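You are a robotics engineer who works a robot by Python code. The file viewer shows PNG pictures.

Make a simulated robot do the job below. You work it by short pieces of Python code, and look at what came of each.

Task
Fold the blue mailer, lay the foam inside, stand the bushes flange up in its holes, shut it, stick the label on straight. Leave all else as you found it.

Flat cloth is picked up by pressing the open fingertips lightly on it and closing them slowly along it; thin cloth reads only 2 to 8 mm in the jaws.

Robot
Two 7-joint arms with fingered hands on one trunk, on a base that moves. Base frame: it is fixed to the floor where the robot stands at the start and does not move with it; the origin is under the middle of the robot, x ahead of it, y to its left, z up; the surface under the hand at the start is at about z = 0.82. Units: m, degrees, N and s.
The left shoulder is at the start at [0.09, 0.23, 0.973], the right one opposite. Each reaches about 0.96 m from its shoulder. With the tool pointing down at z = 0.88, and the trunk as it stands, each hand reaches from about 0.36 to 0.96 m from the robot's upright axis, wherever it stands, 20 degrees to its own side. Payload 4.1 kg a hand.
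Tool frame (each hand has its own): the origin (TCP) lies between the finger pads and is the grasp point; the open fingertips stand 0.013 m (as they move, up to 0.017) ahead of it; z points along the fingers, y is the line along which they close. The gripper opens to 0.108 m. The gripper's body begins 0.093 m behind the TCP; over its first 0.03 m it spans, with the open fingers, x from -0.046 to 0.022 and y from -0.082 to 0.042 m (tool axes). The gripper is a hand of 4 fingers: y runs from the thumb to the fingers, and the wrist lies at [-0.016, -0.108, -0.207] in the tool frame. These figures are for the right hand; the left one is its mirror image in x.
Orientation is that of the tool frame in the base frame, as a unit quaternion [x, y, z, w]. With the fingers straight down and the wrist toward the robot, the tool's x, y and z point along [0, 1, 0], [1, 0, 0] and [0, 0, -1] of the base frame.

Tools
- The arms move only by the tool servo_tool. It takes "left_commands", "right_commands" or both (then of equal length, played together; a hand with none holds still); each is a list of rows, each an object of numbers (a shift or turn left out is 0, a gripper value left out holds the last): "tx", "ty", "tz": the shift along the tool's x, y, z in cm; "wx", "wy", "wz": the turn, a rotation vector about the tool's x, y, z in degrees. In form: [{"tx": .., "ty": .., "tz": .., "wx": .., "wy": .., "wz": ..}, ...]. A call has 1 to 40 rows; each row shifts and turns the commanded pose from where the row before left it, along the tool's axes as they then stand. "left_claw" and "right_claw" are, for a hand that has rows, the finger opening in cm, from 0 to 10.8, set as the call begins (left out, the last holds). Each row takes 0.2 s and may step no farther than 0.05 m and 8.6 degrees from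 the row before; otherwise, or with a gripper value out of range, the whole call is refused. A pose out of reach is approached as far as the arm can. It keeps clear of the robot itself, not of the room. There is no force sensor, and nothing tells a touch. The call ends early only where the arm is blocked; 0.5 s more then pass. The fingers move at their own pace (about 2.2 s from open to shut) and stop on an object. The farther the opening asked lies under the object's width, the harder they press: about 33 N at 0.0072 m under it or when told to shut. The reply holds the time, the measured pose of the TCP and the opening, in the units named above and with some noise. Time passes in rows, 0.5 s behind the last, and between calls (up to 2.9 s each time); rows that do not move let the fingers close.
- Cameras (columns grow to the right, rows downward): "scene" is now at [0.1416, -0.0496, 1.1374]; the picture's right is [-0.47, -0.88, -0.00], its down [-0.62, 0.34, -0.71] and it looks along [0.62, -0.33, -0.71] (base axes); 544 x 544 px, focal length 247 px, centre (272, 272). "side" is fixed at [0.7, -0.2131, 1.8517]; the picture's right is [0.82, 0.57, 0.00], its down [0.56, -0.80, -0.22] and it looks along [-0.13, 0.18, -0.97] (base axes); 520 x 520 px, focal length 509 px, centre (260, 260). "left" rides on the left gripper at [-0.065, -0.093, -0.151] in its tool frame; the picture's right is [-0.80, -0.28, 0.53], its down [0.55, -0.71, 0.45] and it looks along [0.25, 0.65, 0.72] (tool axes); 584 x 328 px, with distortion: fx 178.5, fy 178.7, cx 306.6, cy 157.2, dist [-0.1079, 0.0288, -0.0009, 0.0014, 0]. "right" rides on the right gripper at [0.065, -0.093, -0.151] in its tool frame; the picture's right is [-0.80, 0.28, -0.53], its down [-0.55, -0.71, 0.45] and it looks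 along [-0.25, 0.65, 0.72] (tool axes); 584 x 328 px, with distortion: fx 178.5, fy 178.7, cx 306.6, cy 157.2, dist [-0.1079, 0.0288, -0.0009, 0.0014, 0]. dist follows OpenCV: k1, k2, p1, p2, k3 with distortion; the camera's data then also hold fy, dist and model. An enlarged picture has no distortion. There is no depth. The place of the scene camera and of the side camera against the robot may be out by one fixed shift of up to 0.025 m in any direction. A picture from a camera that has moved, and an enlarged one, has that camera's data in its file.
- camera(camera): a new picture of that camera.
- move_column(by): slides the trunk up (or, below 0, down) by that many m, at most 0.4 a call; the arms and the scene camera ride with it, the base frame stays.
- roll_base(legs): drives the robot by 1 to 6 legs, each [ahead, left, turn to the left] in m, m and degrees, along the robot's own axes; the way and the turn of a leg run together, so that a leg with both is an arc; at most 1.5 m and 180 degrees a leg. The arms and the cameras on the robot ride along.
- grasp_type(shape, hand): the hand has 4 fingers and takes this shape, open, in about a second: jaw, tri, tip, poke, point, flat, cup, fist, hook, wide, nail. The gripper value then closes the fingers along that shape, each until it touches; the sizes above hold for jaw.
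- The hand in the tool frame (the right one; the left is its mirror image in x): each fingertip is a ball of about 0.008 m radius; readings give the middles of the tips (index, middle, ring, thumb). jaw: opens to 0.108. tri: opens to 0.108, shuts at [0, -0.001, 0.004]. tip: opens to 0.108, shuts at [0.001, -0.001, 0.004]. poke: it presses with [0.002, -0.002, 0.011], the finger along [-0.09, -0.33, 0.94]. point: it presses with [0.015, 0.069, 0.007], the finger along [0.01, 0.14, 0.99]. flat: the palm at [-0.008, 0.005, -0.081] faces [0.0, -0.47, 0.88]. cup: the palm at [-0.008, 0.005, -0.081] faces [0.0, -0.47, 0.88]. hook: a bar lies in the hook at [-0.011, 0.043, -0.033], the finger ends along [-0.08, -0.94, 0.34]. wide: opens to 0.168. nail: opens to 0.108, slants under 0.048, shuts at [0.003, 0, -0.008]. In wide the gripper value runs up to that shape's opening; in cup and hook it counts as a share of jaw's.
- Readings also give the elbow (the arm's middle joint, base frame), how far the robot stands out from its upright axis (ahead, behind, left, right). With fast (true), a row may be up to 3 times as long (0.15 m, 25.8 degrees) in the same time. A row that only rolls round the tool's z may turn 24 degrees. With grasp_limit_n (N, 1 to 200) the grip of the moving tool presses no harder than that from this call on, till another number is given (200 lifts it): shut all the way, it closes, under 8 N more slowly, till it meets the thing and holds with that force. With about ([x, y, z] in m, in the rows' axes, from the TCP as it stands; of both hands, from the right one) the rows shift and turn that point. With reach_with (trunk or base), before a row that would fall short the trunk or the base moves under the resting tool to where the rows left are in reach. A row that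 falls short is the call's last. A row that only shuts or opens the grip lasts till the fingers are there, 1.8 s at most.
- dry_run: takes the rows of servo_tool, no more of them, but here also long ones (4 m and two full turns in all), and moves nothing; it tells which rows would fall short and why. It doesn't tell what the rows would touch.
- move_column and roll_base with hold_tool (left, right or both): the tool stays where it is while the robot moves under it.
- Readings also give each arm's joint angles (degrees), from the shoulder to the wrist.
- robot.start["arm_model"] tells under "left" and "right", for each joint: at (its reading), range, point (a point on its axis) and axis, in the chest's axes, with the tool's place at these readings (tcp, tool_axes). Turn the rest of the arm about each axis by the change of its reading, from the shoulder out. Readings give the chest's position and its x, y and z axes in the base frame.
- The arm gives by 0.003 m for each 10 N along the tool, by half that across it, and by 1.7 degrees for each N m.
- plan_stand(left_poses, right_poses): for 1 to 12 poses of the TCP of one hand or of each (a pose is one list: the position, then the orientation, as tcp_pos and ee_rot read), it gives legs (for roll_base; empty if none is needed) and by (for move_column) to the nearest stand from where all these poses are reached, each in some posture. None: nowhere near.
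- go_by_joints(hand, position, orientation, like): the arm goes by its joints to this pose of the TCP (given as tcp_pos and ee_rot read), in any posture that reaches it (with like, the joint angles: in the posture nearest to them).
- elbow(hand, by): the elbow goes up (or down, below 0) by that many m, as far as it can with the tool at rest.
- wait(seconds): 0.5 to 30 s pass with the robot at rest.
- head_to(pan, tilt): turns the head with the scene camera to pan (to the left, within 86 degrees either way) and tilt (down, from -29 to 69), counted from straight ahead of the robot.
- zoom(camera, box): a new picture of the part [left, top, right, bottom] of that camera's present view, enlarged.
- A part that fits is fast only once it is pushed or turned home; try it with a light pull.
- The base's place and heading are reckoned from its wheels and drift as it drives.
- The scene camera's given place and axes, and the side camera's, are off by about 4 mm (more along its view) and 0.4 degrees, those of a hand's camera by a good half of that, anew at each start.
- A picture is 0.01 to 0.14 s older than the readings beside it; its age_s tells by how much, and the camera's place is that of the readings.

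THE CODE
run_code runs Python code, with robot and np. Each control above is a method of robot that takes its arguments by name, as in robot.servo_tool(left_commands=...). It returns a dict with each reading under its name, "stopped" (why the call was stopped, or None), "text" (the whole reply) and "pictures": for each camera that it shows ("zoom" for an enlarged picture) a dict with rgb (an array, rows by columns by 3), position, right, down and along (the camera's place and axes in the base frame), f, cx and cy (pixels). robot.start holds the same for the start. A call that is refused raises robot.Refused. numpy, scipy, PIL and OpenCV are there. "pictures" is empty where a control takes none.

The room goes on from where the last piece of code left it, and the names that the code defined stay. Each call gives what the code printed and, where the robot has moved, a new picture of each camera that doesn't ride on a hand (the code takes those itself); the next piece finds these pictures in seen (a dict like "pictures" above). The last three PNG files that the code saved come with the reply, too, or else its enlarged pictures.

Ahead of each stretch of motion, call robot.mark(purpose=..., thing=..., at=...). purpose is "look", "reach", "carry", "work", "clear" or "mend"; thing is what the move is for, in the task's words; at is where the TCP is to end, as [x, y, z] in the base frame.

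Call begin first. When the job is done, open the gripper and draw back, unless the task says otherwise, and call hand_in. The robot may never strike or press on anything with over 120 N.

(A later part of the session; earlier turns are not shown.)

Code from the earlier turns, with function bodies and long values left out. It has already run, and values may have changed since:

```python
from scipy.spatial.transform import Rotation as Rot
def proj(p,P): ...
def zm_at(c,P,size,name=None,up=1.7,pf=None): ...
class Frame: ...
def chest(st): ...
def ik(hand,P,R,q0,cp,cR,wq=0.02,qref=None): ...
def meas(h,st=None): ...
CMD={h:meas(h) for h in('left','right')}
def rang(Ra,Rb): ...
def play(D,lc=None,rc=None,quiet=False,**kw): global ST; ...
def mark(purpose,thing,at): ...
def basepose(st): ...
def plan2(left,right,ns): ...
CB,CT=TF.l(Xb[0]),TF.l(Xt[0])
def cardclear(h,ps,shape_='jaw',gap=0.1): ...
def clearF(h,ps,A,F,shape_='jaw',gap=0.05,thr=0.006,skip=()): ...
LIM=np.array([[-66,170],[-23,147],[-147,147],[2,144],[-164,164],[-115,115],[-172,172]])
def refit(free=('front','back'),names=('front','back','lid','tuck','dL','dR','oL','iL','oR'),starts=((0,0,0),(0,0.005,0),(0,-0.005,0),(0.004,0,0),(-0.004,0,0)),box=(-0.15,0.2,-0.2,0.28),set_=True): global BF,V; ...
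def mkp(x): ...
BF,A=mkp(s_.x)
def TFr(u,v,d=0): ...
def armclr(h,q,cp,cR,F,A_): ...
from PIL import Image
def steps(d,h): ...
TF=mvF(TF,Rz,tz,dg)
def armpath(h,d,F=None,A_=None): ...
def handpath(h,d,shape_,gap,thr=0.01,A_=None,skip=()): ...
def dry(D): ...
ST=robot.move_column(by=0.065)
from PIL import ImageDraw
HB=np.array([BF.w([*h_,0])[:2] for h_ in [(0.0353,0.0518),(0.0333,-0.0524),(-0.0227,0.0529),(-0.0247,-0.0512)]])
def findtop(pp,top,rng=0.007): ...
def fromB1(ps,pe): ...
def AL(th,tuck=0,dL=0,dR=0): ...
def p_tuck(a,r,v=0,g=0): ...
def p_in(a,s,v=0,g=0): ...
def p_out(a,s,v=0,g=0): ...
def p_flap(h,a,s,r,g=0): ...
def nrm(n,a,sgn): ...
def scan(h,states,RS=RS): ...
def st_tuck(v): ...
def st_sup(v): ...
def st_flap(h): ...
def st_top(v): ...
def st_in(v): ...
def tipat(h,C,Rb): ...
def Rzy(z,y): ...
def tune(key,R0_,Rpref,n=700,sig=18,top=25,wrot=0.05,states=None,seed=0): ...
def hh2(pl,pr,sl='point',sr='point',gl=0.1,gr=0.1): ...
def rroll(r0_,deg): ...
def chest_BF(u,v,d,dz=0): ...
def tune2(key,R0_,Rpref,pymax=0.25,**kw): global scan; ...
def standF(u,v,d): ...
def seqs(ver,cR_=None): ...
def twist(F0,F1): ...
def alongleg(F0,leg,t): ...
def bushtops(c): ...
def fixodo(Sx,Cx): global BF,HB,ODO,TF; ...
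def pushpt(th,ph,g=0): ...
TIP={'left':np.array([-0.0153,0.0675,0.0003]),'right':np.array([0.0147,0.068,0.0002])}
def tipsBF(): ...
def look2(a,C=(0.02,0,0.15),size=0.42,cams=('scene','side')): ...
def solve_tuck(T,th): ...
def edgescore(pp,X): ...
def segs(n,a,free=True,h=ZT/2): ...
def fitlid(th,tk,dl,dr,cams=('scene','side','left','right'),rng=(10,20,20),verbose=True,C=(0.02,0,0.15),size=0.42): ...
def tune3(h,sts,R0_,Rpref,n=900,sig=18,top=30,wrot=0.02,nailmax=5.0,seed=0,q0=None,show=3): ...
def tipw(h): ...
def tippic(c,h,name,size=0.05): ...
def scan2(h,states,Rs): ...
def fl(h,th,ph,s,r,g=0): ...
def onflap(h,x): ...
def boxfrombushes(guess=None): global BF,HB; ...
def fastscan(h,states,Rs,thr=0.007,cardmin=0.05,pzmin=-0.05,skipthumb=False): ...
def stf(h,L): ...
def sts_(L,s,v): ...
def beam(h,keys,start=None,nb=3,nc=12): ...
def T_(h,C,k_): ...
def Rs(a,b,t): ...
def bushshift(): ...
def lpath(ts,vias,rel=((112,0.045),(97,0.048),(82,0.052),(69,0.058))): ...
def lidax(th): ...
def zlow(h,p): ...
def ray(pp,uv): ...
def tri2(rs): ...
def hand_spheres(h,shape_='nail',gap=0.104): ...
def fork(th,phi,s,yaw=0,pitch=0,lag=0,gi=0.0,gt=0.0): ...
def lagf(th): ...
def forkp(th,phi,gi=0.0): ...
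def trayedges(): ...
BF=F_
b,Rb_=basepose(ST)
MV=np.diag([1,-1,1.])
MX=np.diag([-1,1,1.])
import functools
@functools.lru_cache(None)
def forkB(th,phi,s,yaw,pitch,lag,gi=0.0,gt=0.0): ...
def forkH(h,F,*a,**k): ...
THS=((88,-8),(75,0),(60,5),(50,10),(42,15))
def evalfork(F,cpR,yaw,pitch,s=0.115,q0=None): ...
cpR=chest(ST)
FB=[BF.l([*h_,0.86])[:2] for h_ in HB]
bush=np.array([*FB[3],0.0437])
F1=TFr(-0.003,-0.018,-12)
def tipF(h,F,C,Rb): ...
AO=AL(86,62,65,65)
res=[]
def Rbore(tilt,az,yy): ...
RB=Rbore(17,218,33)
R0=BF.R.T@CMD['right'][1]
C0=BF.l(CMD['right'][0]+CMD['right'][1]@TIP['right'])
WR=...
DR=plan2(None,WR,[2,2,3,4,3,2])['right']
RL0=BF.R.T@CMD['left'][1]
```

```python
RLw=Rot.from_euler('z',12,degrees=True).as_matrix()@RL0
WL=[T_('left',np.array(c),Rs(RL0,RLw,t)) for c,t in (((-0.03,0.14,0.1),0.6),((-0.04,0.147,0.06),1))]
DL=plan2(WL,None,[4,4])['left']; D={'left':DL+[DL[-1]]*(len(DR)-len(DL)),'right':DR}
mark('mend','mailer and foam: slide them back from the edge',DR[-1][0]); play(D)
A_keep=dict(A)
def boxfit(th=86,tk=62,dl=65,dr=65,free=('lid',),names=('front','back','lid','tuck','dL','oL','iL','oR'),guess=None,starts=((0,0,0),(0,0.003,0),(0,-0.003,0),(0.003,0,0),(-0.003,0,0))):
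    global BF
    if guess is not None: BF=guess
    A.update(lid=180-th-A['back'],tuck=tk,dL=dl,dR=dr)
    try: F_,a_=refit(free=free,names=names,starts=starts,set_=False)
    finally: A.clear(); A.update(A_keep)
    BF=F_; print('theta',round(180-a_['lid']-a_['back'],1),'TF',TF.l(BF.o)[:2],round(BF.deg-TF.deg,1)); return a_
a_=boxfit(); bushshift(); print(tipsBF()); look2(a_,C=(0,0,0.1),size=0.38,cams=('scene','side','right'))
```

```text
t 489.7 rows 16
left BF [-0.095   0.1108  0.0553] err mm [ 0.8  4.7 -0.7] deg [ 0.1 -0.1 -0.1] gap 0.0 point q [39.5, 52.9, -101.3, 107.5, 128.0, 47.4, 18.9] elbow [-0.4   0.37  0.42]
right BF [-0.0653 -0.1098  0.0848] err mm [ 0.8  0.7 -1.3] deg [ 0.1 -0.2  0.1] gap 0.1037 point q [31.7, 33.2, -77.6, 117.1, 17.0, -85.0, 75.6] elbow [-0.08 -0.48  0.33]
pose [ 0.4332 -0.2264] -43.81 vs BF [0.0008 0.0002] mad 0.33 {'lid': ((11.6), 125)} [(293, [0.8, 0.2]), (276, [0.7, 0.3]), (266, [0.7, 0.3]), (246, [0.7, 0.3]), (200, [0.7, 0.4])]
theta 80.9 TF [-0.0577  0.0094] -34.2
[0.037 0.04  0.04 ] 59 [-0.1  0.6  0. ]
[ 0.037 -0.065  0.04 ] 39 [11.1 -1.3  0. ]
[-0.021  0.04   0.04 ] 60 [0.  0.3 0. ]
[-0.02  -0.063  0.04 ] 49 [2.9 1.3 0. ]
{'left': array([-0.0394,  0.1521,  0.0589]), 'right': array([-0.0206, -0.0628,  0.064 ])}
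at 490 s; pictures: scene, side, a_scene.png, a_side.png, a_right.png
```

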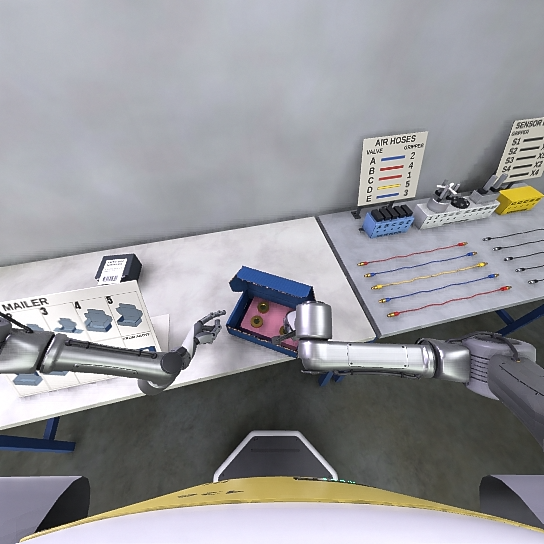

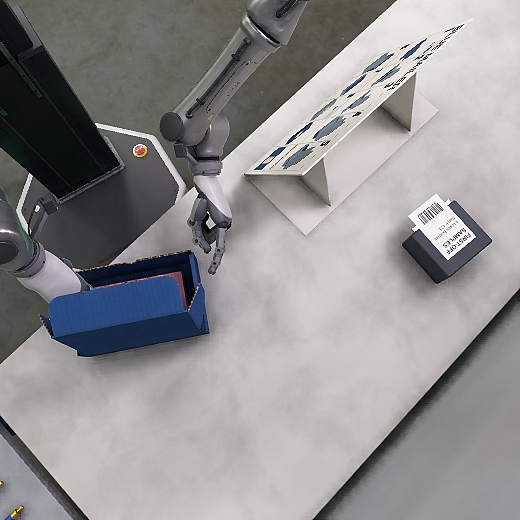

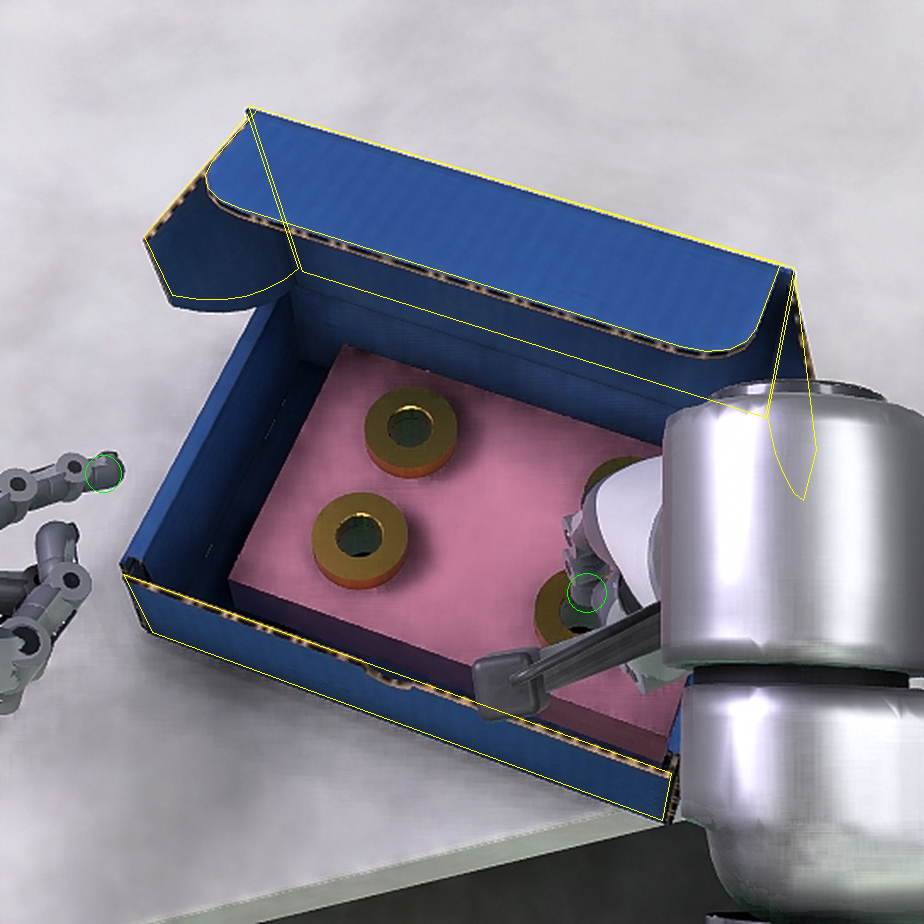

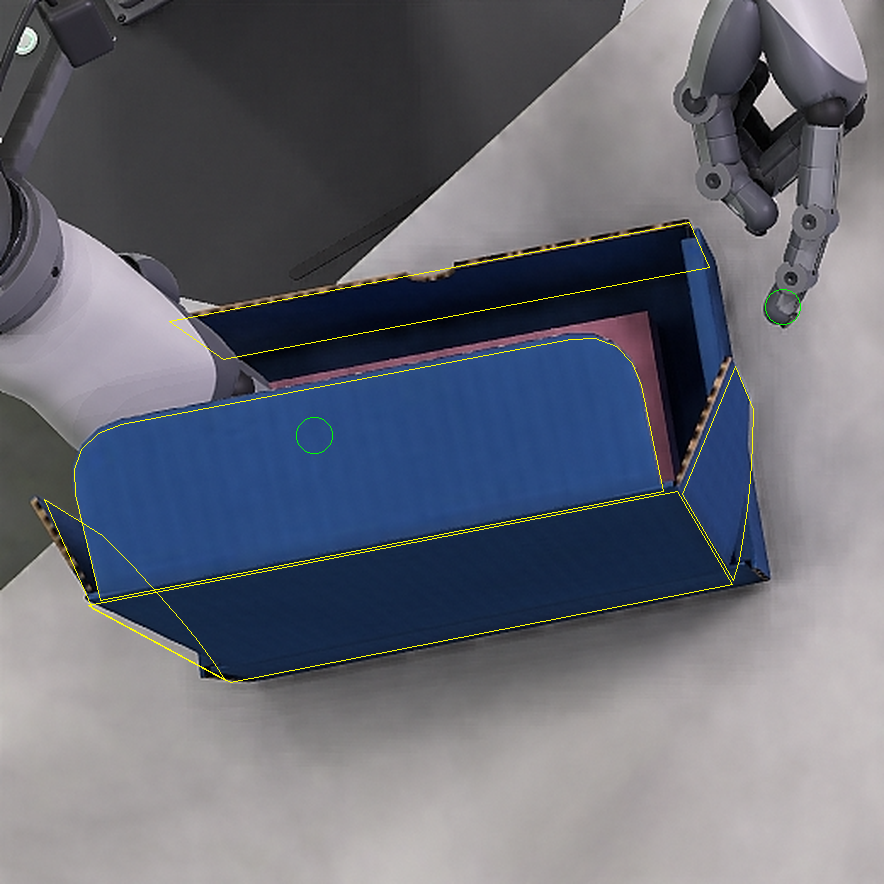

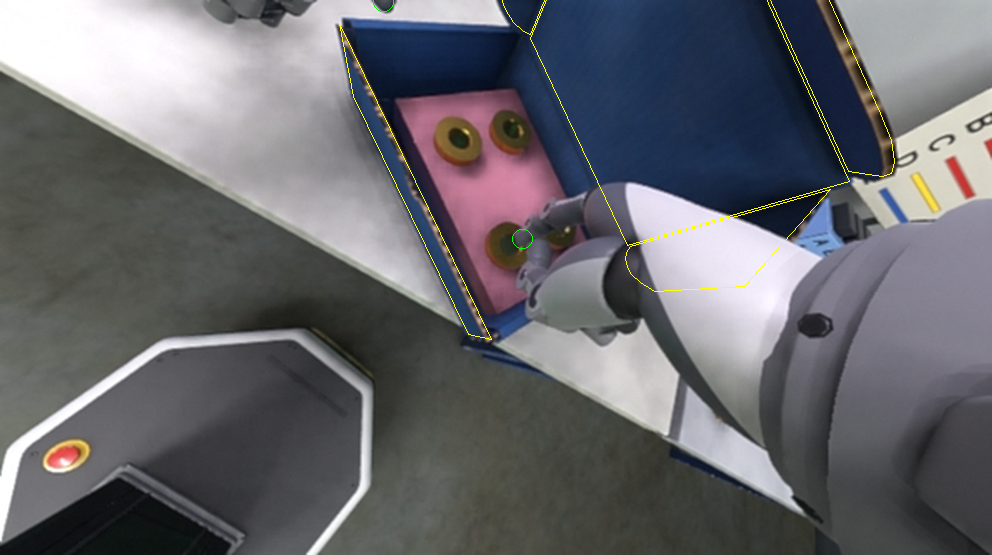

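```python
for c in ('right','scene'):
    pp=zm_at(c,BF.w([-0.02,-0.045,0.045]),0.14 if c=='right' else 0.1); k=1000/pp['rgb'].shape[1]
    im=Image.fromarray(pp['rgb']).resize((1000,int(pp['rgb'].shape[0]*k)),Image.LANCZOS); dr=ImageDraw.Draw(im); t=np.linspace(0,2*np.pi,40)
    for h_ in HB:
        for r_ in (0.019,0.0085):
            X=np.stack([h_[0]+r_*np.cos(t),h_[1]+r_*np.sin(t),0*t+0.8627],1); dr.line([tuple(x) for x in proj(pp,X)*k],fill=(255,0,0))
    X=BF.w(tipsBF()['right']); uv=proj(pp,X)[0]*k; r_=0.008*pp['f']/((X-pp['position'])@pp['along'])*k; dr.ellipse([uv[0]-r_,uv[1]-r_,uv[0]+r_,uv[1]+r_],outline=(0,255,0))
    im.save('b_%s.png'%c)
```

```text
at 490 s; pictures: b_right.png, b_scene.png
```

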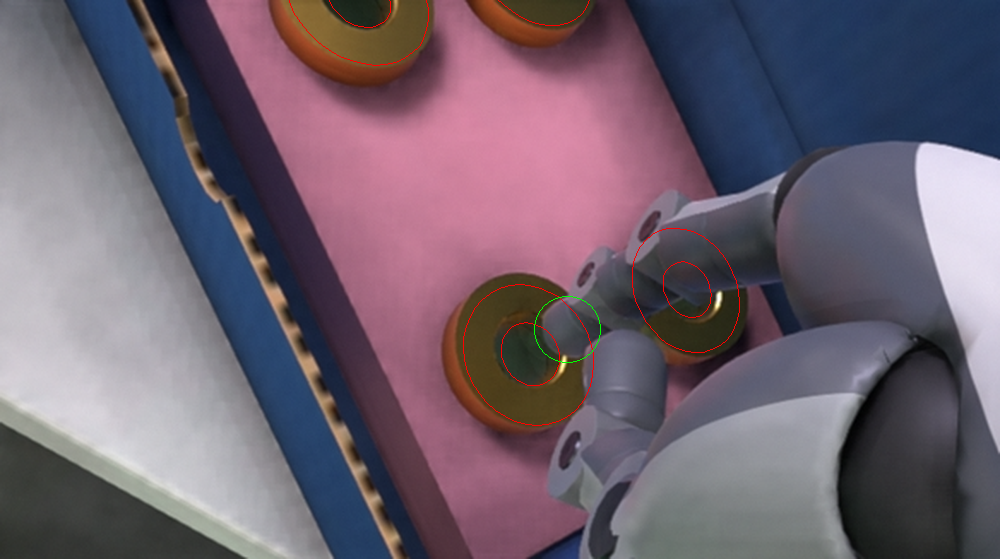

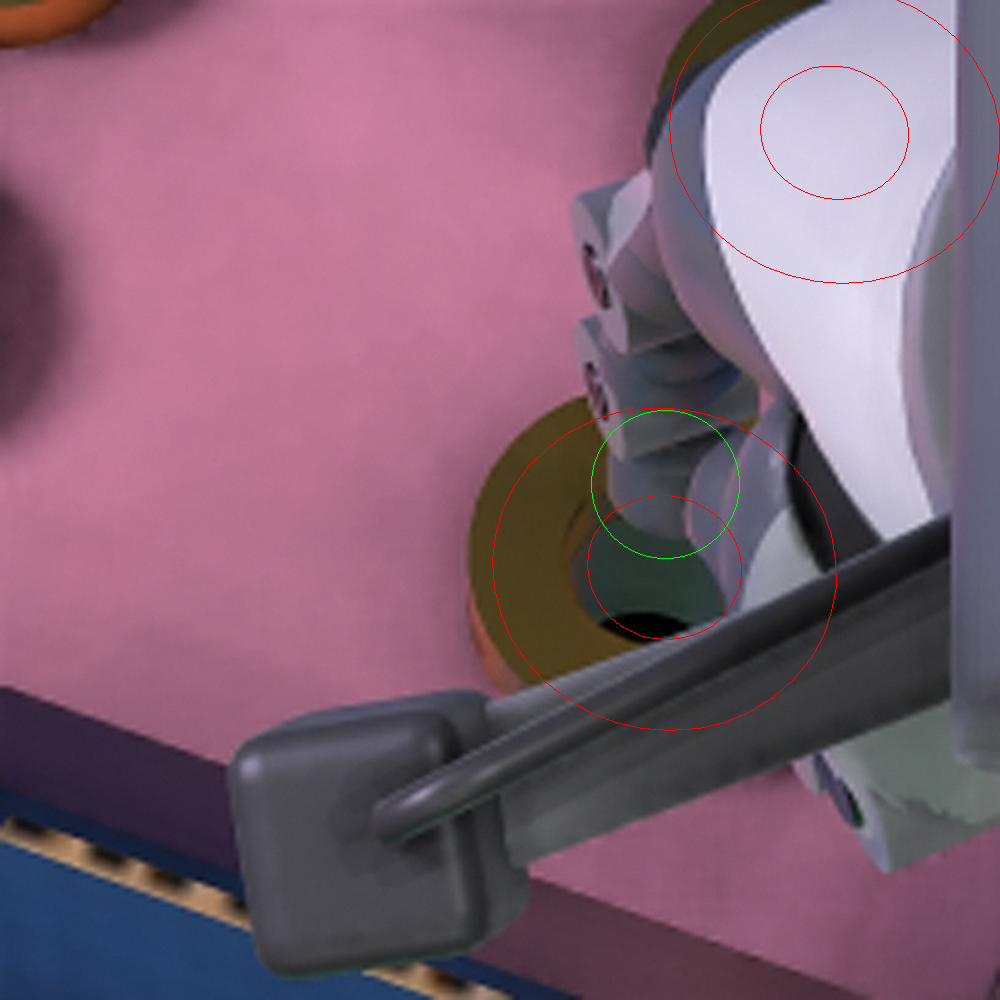

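```python
b0=BF.l([*HB[3],0.86]); b0[2]=0.0415; Rw=CMD['right'][1]
def tipW(h,Cw,R): return (np.array(Cw)-R@TIP[h],R)
pts=[b0+[-0.0005,0,0.008],b0+[-0.0005,0,0]]; p=b0.copy(); 
for i in range(5):
    a=np.radians(1+2.4*i); p=p+0.0105*np.array([np.cos(a),np.sin(a),0]); pts.append(p.copy())
D=plan2(None,[tipW('right',BF.w(c),Rw) for c in pts],[1,2,2,1,1,1,1]); print(dry(D),steps(D['right'],'right'))
mark('mend','foam and mailer: slide them back from the edge',D['right'][-1][0]); play(D)
def guessF(du,dv,dd): o=BF.w([du,dv,0]); return Frame(o[0],o[1],BF.deg+dd)
look2(AL(81,62,65,65),C=(0.02,0,0.1),size=0.4,cams=('scene','side','right'))
```

```text
every row is in reach (np.float64(0.0162), np.float64(0.0))
t 491.9 rows 9
right BF [-0.0149 -0.1047  0.0602] err mm [ 0.3  0.6 -1.7] deg [ 0.3 -0.3 -0.2] gap 0.1037 point q [34.1, 33.4, -76.2, 108.1, 20.7, -77.0, 71.5] elbow [-0.07 -0.47  0.34]
at 492 s; pictures: scene, side, a_scene.png, a_side.png, a_right.png
```

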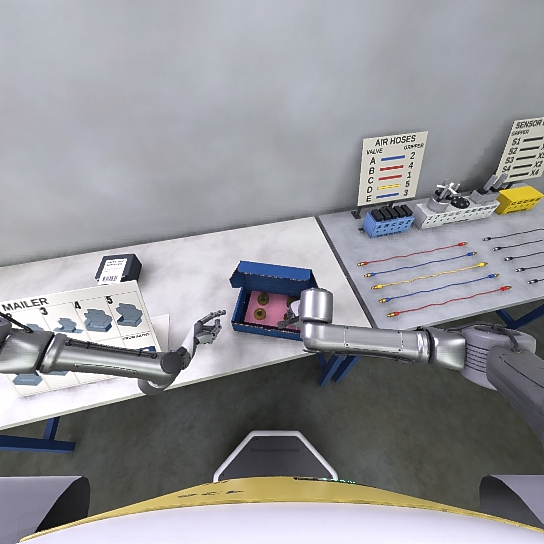

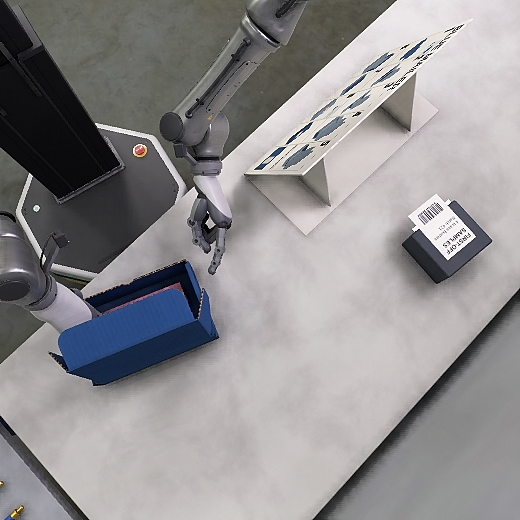

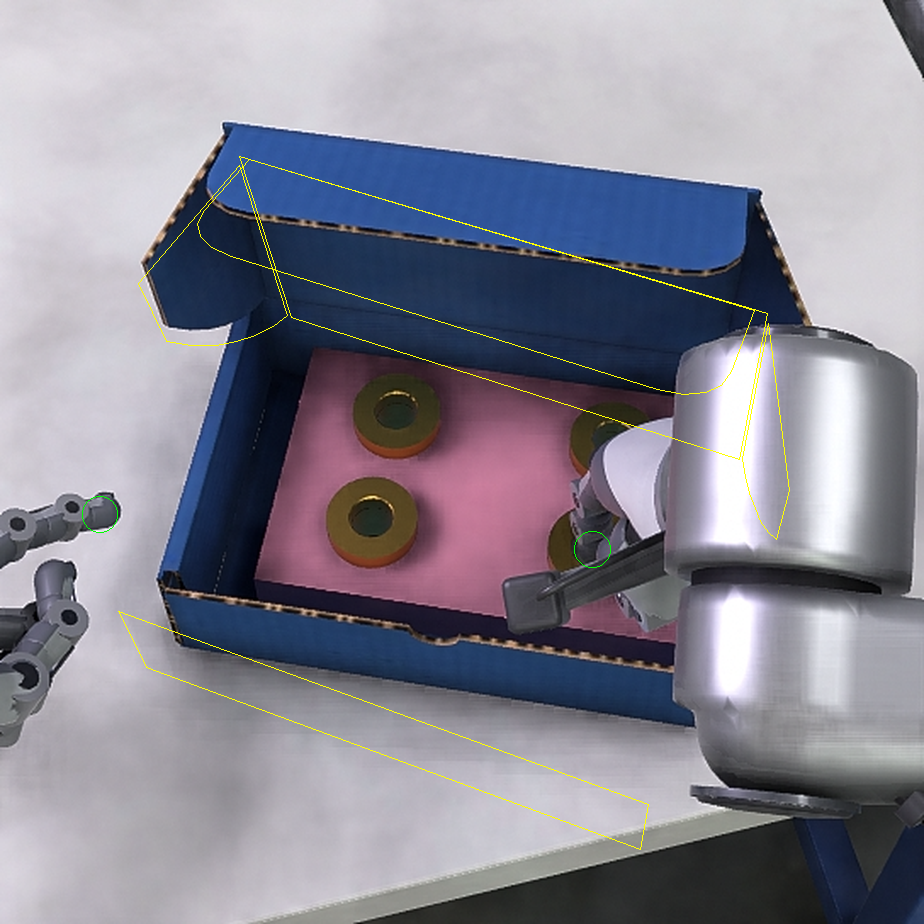

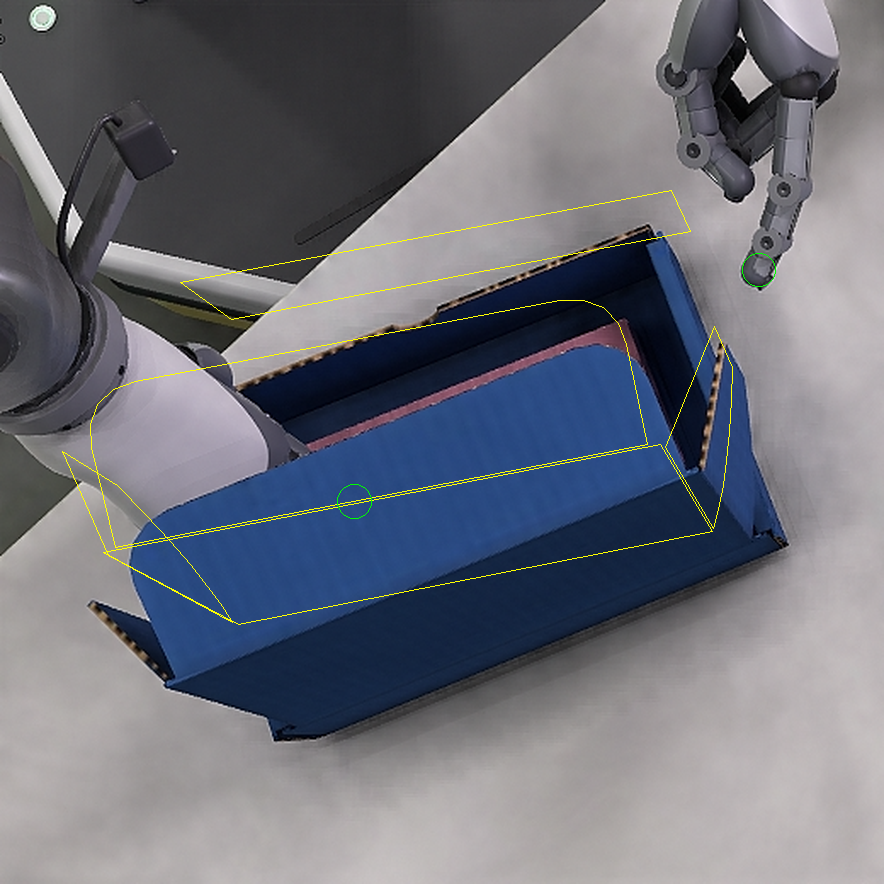

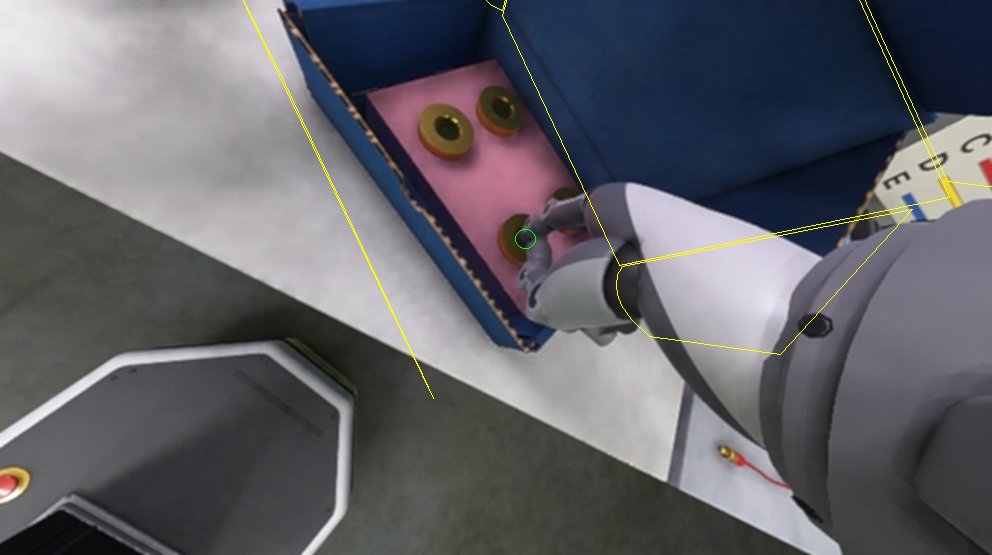

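```python
a_=boxfit(81,guess=guessF(0.037,0.003,11),names=('front','back','lid','tuck','dL','oL','iL'))
def foamoff(idx=(0,2),guess=(0.009,-0.012)):
    pp=zm_at('scene',BF.w([0.0,0,0.04]),0.26); nom=np.array([(0.029,0.052),(0.029,-0.052),(-0.029,0.052),(-0.029,-0.052)]); out=[]
    for i in idx:
        r=findtop(pp,BF.w([*(nom[i]+guess),0.0427]),0.008); c=BF.l(r[1])[:2]; out.append(c-nom[i]); print(i,round(r[0]),c.round(4),'off',(c-nom[i]).round(4))
    return np.mean(out,0)
fo=foamoff(); print(tipsBF()); look2(a_,C=(0.0,0,0.1),size=0.4,cams=('scene',))
```

```text
pose [ 0.4634 -0.2491] -32.64 vs BF [0.0008 0.0013] mad 0.38 {'lid': ((12.3), 98)} [(206, [0.8, 1.3]), (204, [0.8, 1.3]), (204, [0.8, 1.3]), (202, [0.8, 1.4]), (196, [0.8, 1.3])]
theta 80.2 TF [-0.0241 -0.008 ] -23.0
0 58 [0.0374 0.0398] off [ 0.0084 -0.0122]
2 60 [-0.0208  0.0409] off [ 0.0082 -0.0111]
{'left': array([-0.0469,  0.1594,  0.0589]), 'right': array([-0.0188, -0.0605,  0.0405])}
at 492 s; pictures: a_scene.png
```

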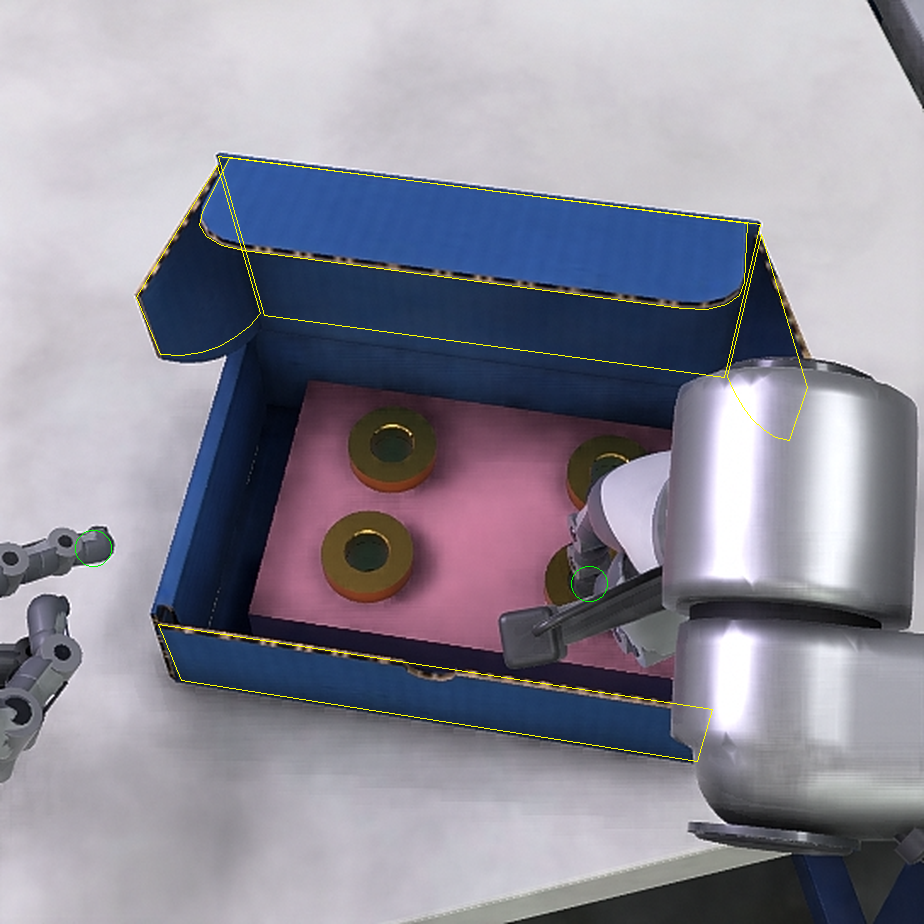

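```python
def tiperr(h): P,R=meas(h); return P+R@np.array(ST[h+'_fingertips'][0])-(CMD[h][0]+CMD[h][1]@TIP[h])
eL=tiperr('left'); eR=tiperr('right'); print(BF.R.T@eL,BF.R.T@eR)
Fe=guessF(0.034,-0.006,10); Fm=guessF(0.012,0.001,3.5)
cR0=CMD['right'][0]+CMD['right'][1]@TIP['right']
WR=[tipW('right',Fm.w([-0.019,-0.0605,0.0405])-eR,Rw),tipW('right',Fe.w([-0.019,-0.0495,0.0405])-eR,Rw)]
WL=[tipW('left',Fm.w([-0.028,0.133,0.056])-eL,CMD['left'][1]),tipW('left',Fe.w([-0.022,0.1315,0.056])-eL,CMD['left'][1])]
D=plan2(WL,WR,[3,5]); print(dry(D),steps(D['left'],'left'),steps(D['right'],'right'),armpath('left',D['left'],F=Fe,A_=AO),TF.l(Fe.o),Fe.deg-TF.deg)
print(clearF('left',WL[-1],AO,Fe,'point',0.1,0.012),clearF('right',WR[-1],AL(80,62,65,65),Fe,'point',0.1,0.02,('floor',)))
```

```text
[ 0.0018  0.0045 -0.0011] [-0.0011 -0.0002 -0.001 ]
every row is in reach (np.float64(0.0146), np.float64(0.0)) (np.float64(0.0056), np.float64(0.0)) {'card': 58, 'lid': 193, 'margin': (29, 5), 'err': np.float64(0.0), 'q': [42.0, 46.0, -100.0, 103.0, 135.0, 48.0, 15.0], 'steps': (np.float64(0.0146), np.float64(0.0)), 'n': 8} [ 0.0049 -0.0268  0.    ] -12.988128180716346
[('index', 'eFL', 5), ('index', 'oL', 2), ('index', 'sL', 10), ('index', 'iL', 11), ('thumb', 'front', 10), ('thumb', 'eFL', 9), ('thumb', 'oL', 7), ('thumb', 'sL', 10), ('tipball', 'eFL', -1), ('tipball', 'oL', -4), ('tipball', 'sL', 9), ('tipball', 'iL', 5)] [('thumb', 'front', 17)]
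at 492 s; pictures: scene, side
```

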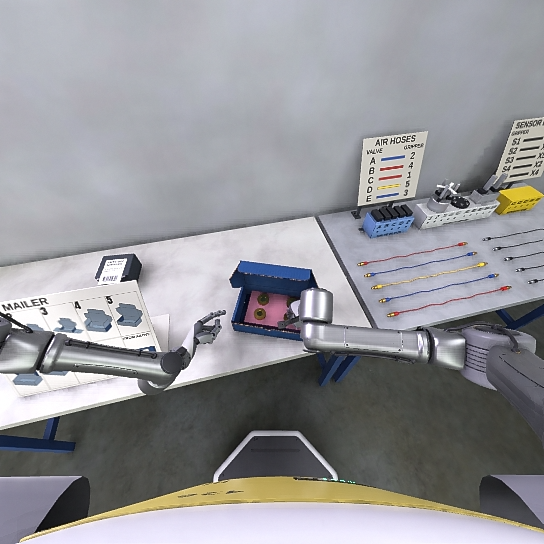

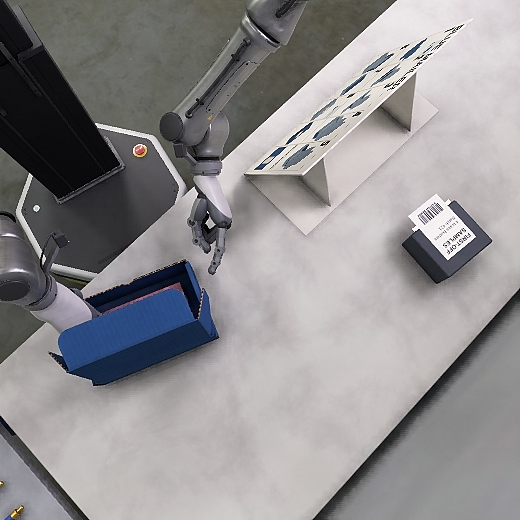

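```python
mark('mend','foam: centre it in the mailer, square the mailer',D['right'][-1][0]); play(D)
a_=boxfit(80,guess=Fe,names=('front','back','lid','tuck','dL','oL','iL'),starts=((0,0,0),(0,0.004,0),(0,-0.004,0),(0.004,0,-2),(-0.004,0,2)))
fo=foamoff(guess=(0.008,-0.003)); print(tipsBF()); look2(a_,C=(0.0,0,0.1),size=0.4,cams=('scene','side','right'))
```

```text
t 494.1 rows 8
left BF [-0.0737  0.0908  0.0512] err mm [ 1.3  4.7 -1.9] deg [-0.6 -0.  -0.4] gap 0.0 point q [42.5, 46.7, -100.4, 103.6, 134.5, 48.1, 15.9] elbow [-0.33  0.42  0.41]
right BF [-0.0284 -0.097   0.0594] err mm [ 1.8 -2.1 -2.5] deg [ 0.1 -0.3  0.3] gap 0.1037 point q [37.3, 32.9, -74.8, 102.3, 24.6, -73.6, 68.7] elbow [-0.17 -0.44  0.35]
pose [ 0.491  -0.2698] -25.19 vs BF [0.001  0.0034] mad 0.52 {'lid': ((12.2), 82)} [(134, [1.0, 3.4]), (128, [1.1, 3.4]), (128, [1.1, 3.4]), (125, [1.1, 3.4]), (124, [1.1, 3.4])]
theta 80.3 TF [ 0.0066 -0.0237] -15.5
0 58 [0.038  0.0418] off [ 0.009  -0.0102]
2 60 [-0.0205  0.0426] off [ 0.0085 -0.0094]
{'left': array([-0.0285,  0.1302,  0.0555]), 'right': array([-0.0181, -0.058 ,  0.0389])}
at 494 s; pictures: scene, side, a_scene.png, a_side.png, a_right.png
```

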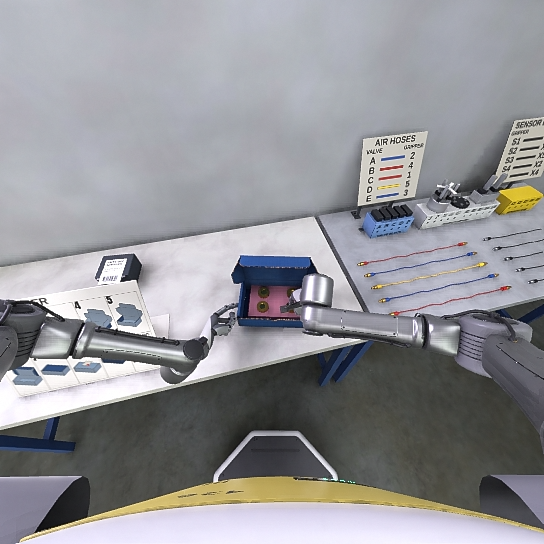

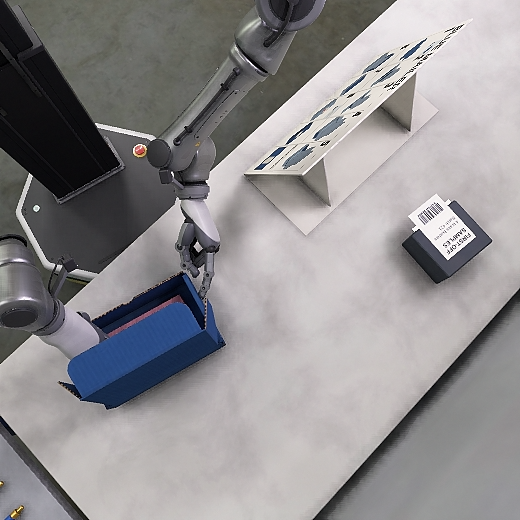

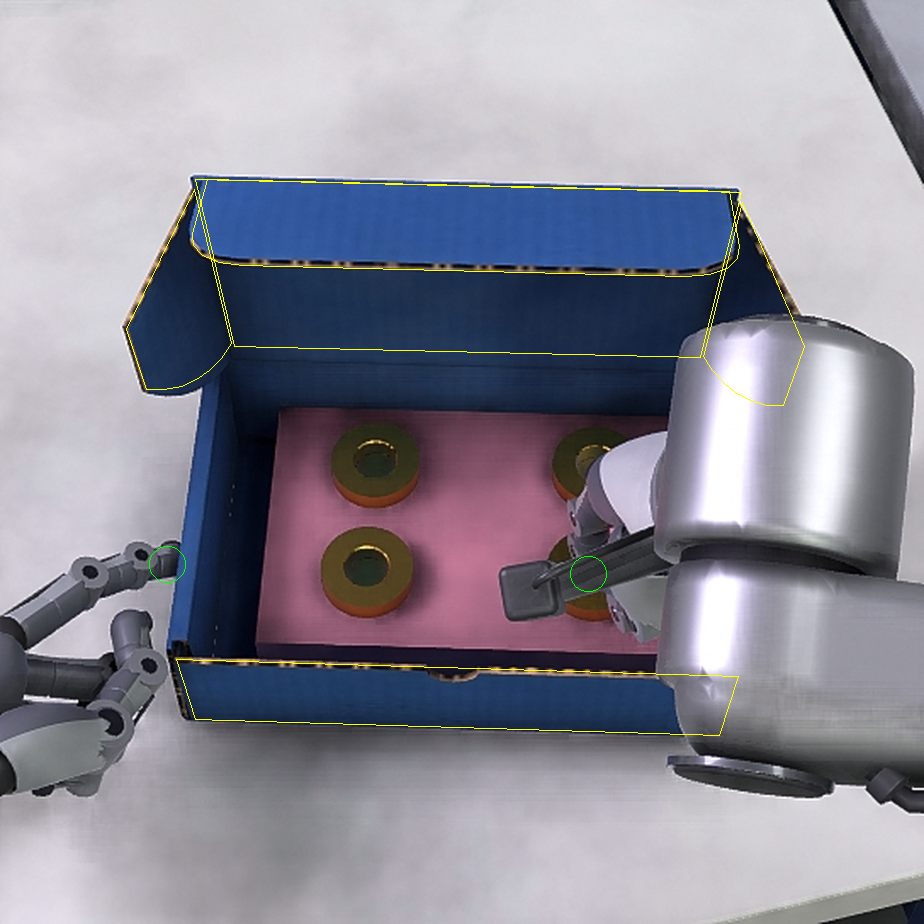

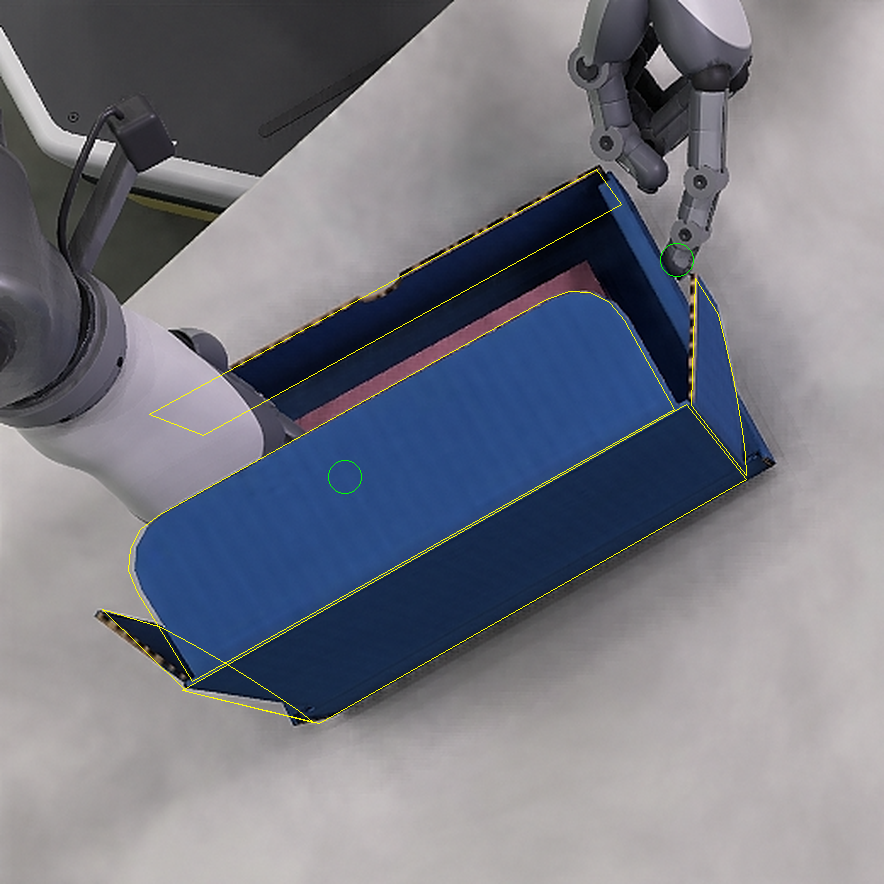

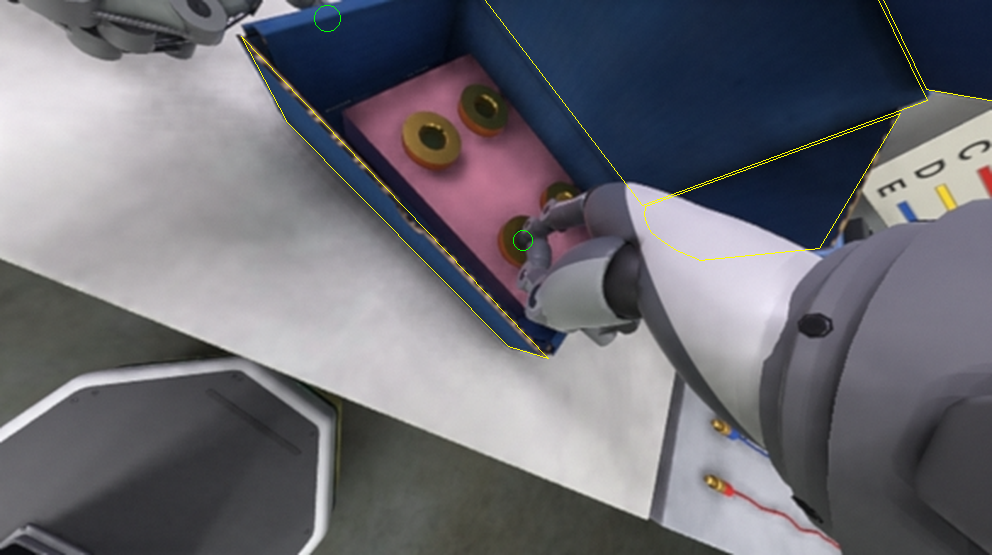

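```python
for h in('left','right'): P,R=meas(h); print(h,np.round(BF.R.T@R@(np.array(ST[h+'_fingertips'][0])-TIP[h])*1000,1),BF.R.T@tiperr(h))
for c,C,sz in (('left',(0,-0.06,0.045),0.22),('right',(-0.02,-0.05,0.04),0.15),('scene',(0,0.05,0.04),0.2)):
    pp=zm_at(c,BF.w(C),sz); a=(np.clip((pp['rgb']/255.)**0.65,0,1)*255).astype(np.uint8); im=Image.fromarray(a); k=1.8
    im.resize((int(im.width*k),int(im.height*k)),Image.LANCZOS).save('z_%s.png'%c)
```

```text
left [1.  2.2 0.4] [ 0.0027  0.0075 -0.0015]
right [-3.1 -1.7  0.1] [-0.0015 -0.0043 -0.0026]
at 494 s; pictures: z_left.png, z_right.png, z_scene.png
```

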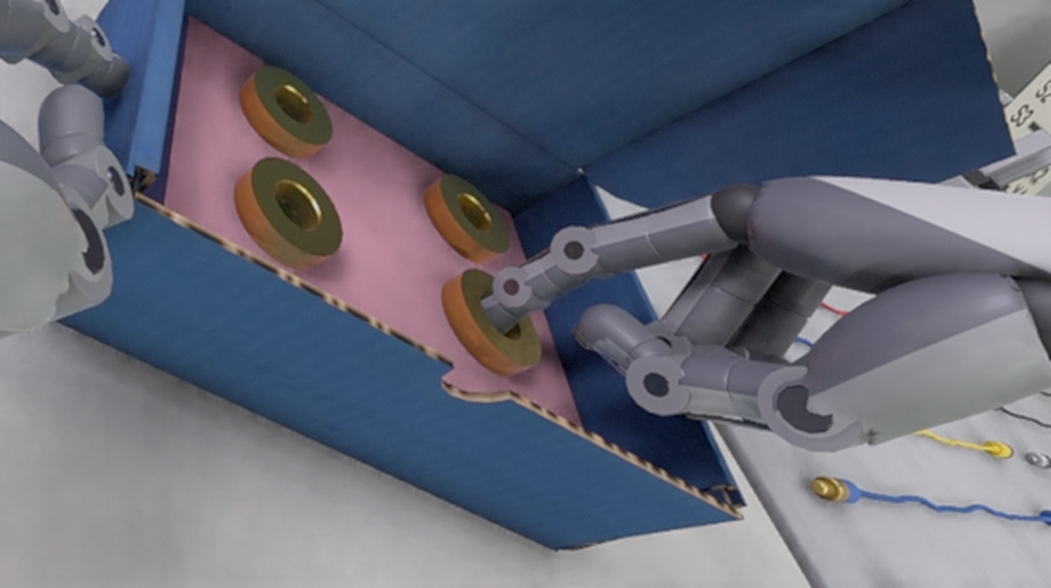

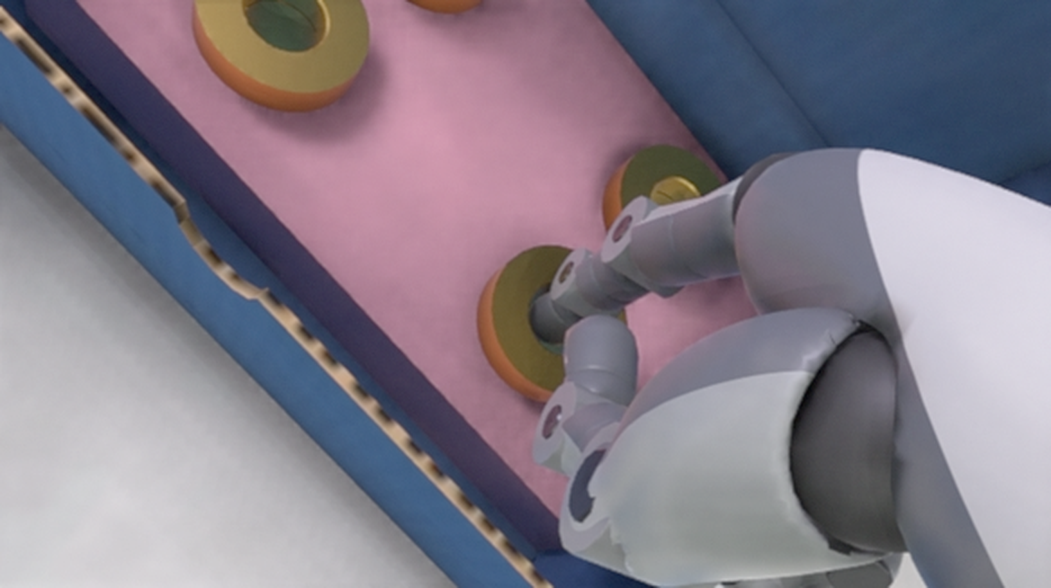

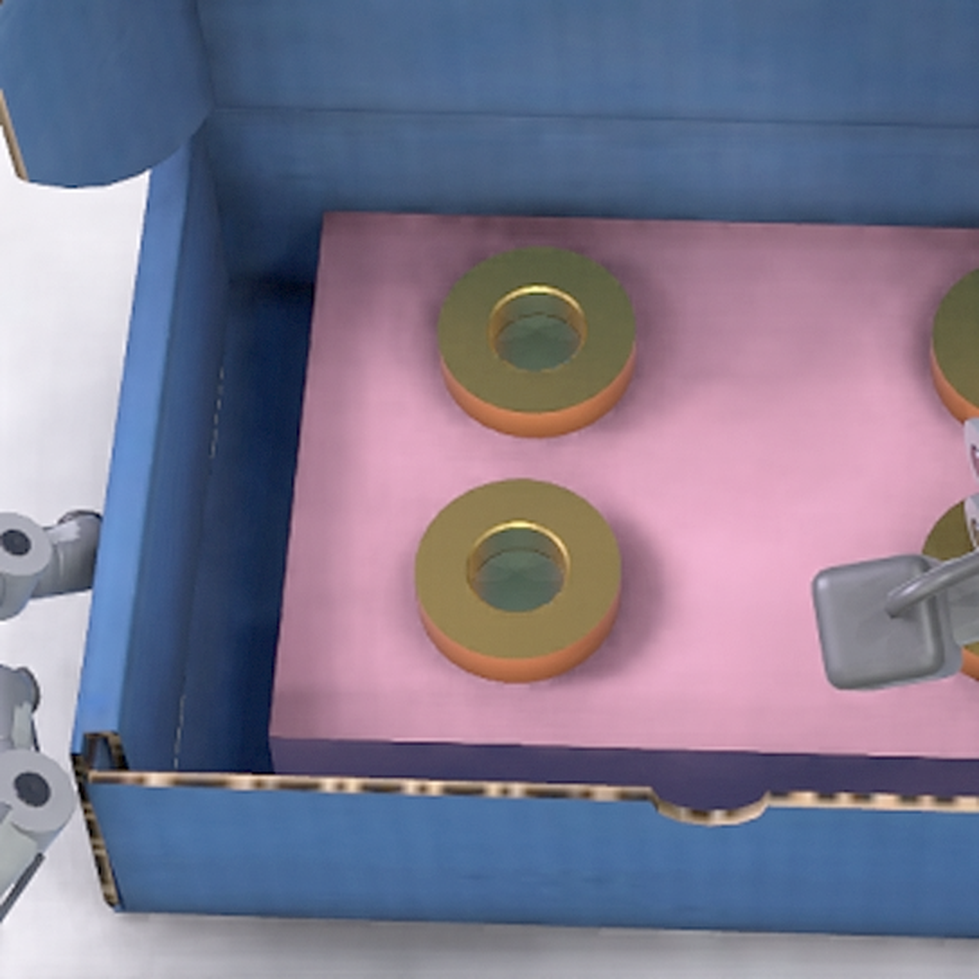

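```python
def shiftB(h,d): return (CMD[h][0]+BF.R@np.array(d,float),CMD[h][1])
D=plan2([shiftB('left',(0.001,-0.006,0))],[shiftB('right',(0.0,0.004,0.0005))],[3])
mark('mend','foam: centre it in the mailer',D['right'][-1][0]); play(D)
a_=boxfit(80,names=('front','back','lid','tuck','dL','oL','iL'))
fo=foamoff(guess=(0.008,-0.003)); print(tipsBF()); look2(a_,C=(0.0,0,0.1),size=0.4,cams=('scene','left'))
for h in('left','right'): P,R=meas(h); print(h,np.round(BF.R.T@R@(np.array(ST[h+'_fingertips'][0])-TIP[h])*1000,1),BF.R.T@tiperr(h))
```

```text
t 495.4 rows 3
left BF [-0.094   0.1006  0.0523] err mm [ 2.1  4.5 -0.8] deg [-0.7 -0.2 -0.5] gap 0.1035 point q [42.6, 46.0, -100.2, 103.7, 135.5, 48.8, 15.0] elbow [-0.3   0.45  0.41]
right BF [-0.0754 -0.0794  0.0606] err mm [ 0.7 -0.  -1.8] deg [ 0.5 -0.3  0.5] gap 0.0001 point q [37.5, 32.3, -74.8, 102.0, 24.7, -74.2, 68.9] elbow [-0.26 -0.4   0.35]
pose [ 0.4936 -0.2757] -22.59 vs BF [ 0.0048 -0.0042] mad 0.37 {'lid': ((13.6), 95)} [(204, [4.8, -4.2]), (202, [4.7, 0.5]), (184, [4.8, -4.5]), (184, [4.8, -4.5]), (184, [4.8, -4.5])]
theta 78.9 TF [ 0.0101 -0.0291] -12.9
0 58 [0.0377 0.0554] off [0.0087 0.0034]
2 60 [-0.0204  0.0554] off [0.0086 0.0034]
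{'left': array([-0.028 ,  0.1282,  0.055 ]), 'right': array([-0.0205, -0.0429,  0.0389])}
left [-0.6  0.3 -1.2] [ 0.0014  0.0058 -0.0021]
right [ 2.2  2.1 -0.6] [ 0.0029  0.0015 -0.003 ]
at 495 s; pictures: scene, side, a_scene.png, a_left.png
```

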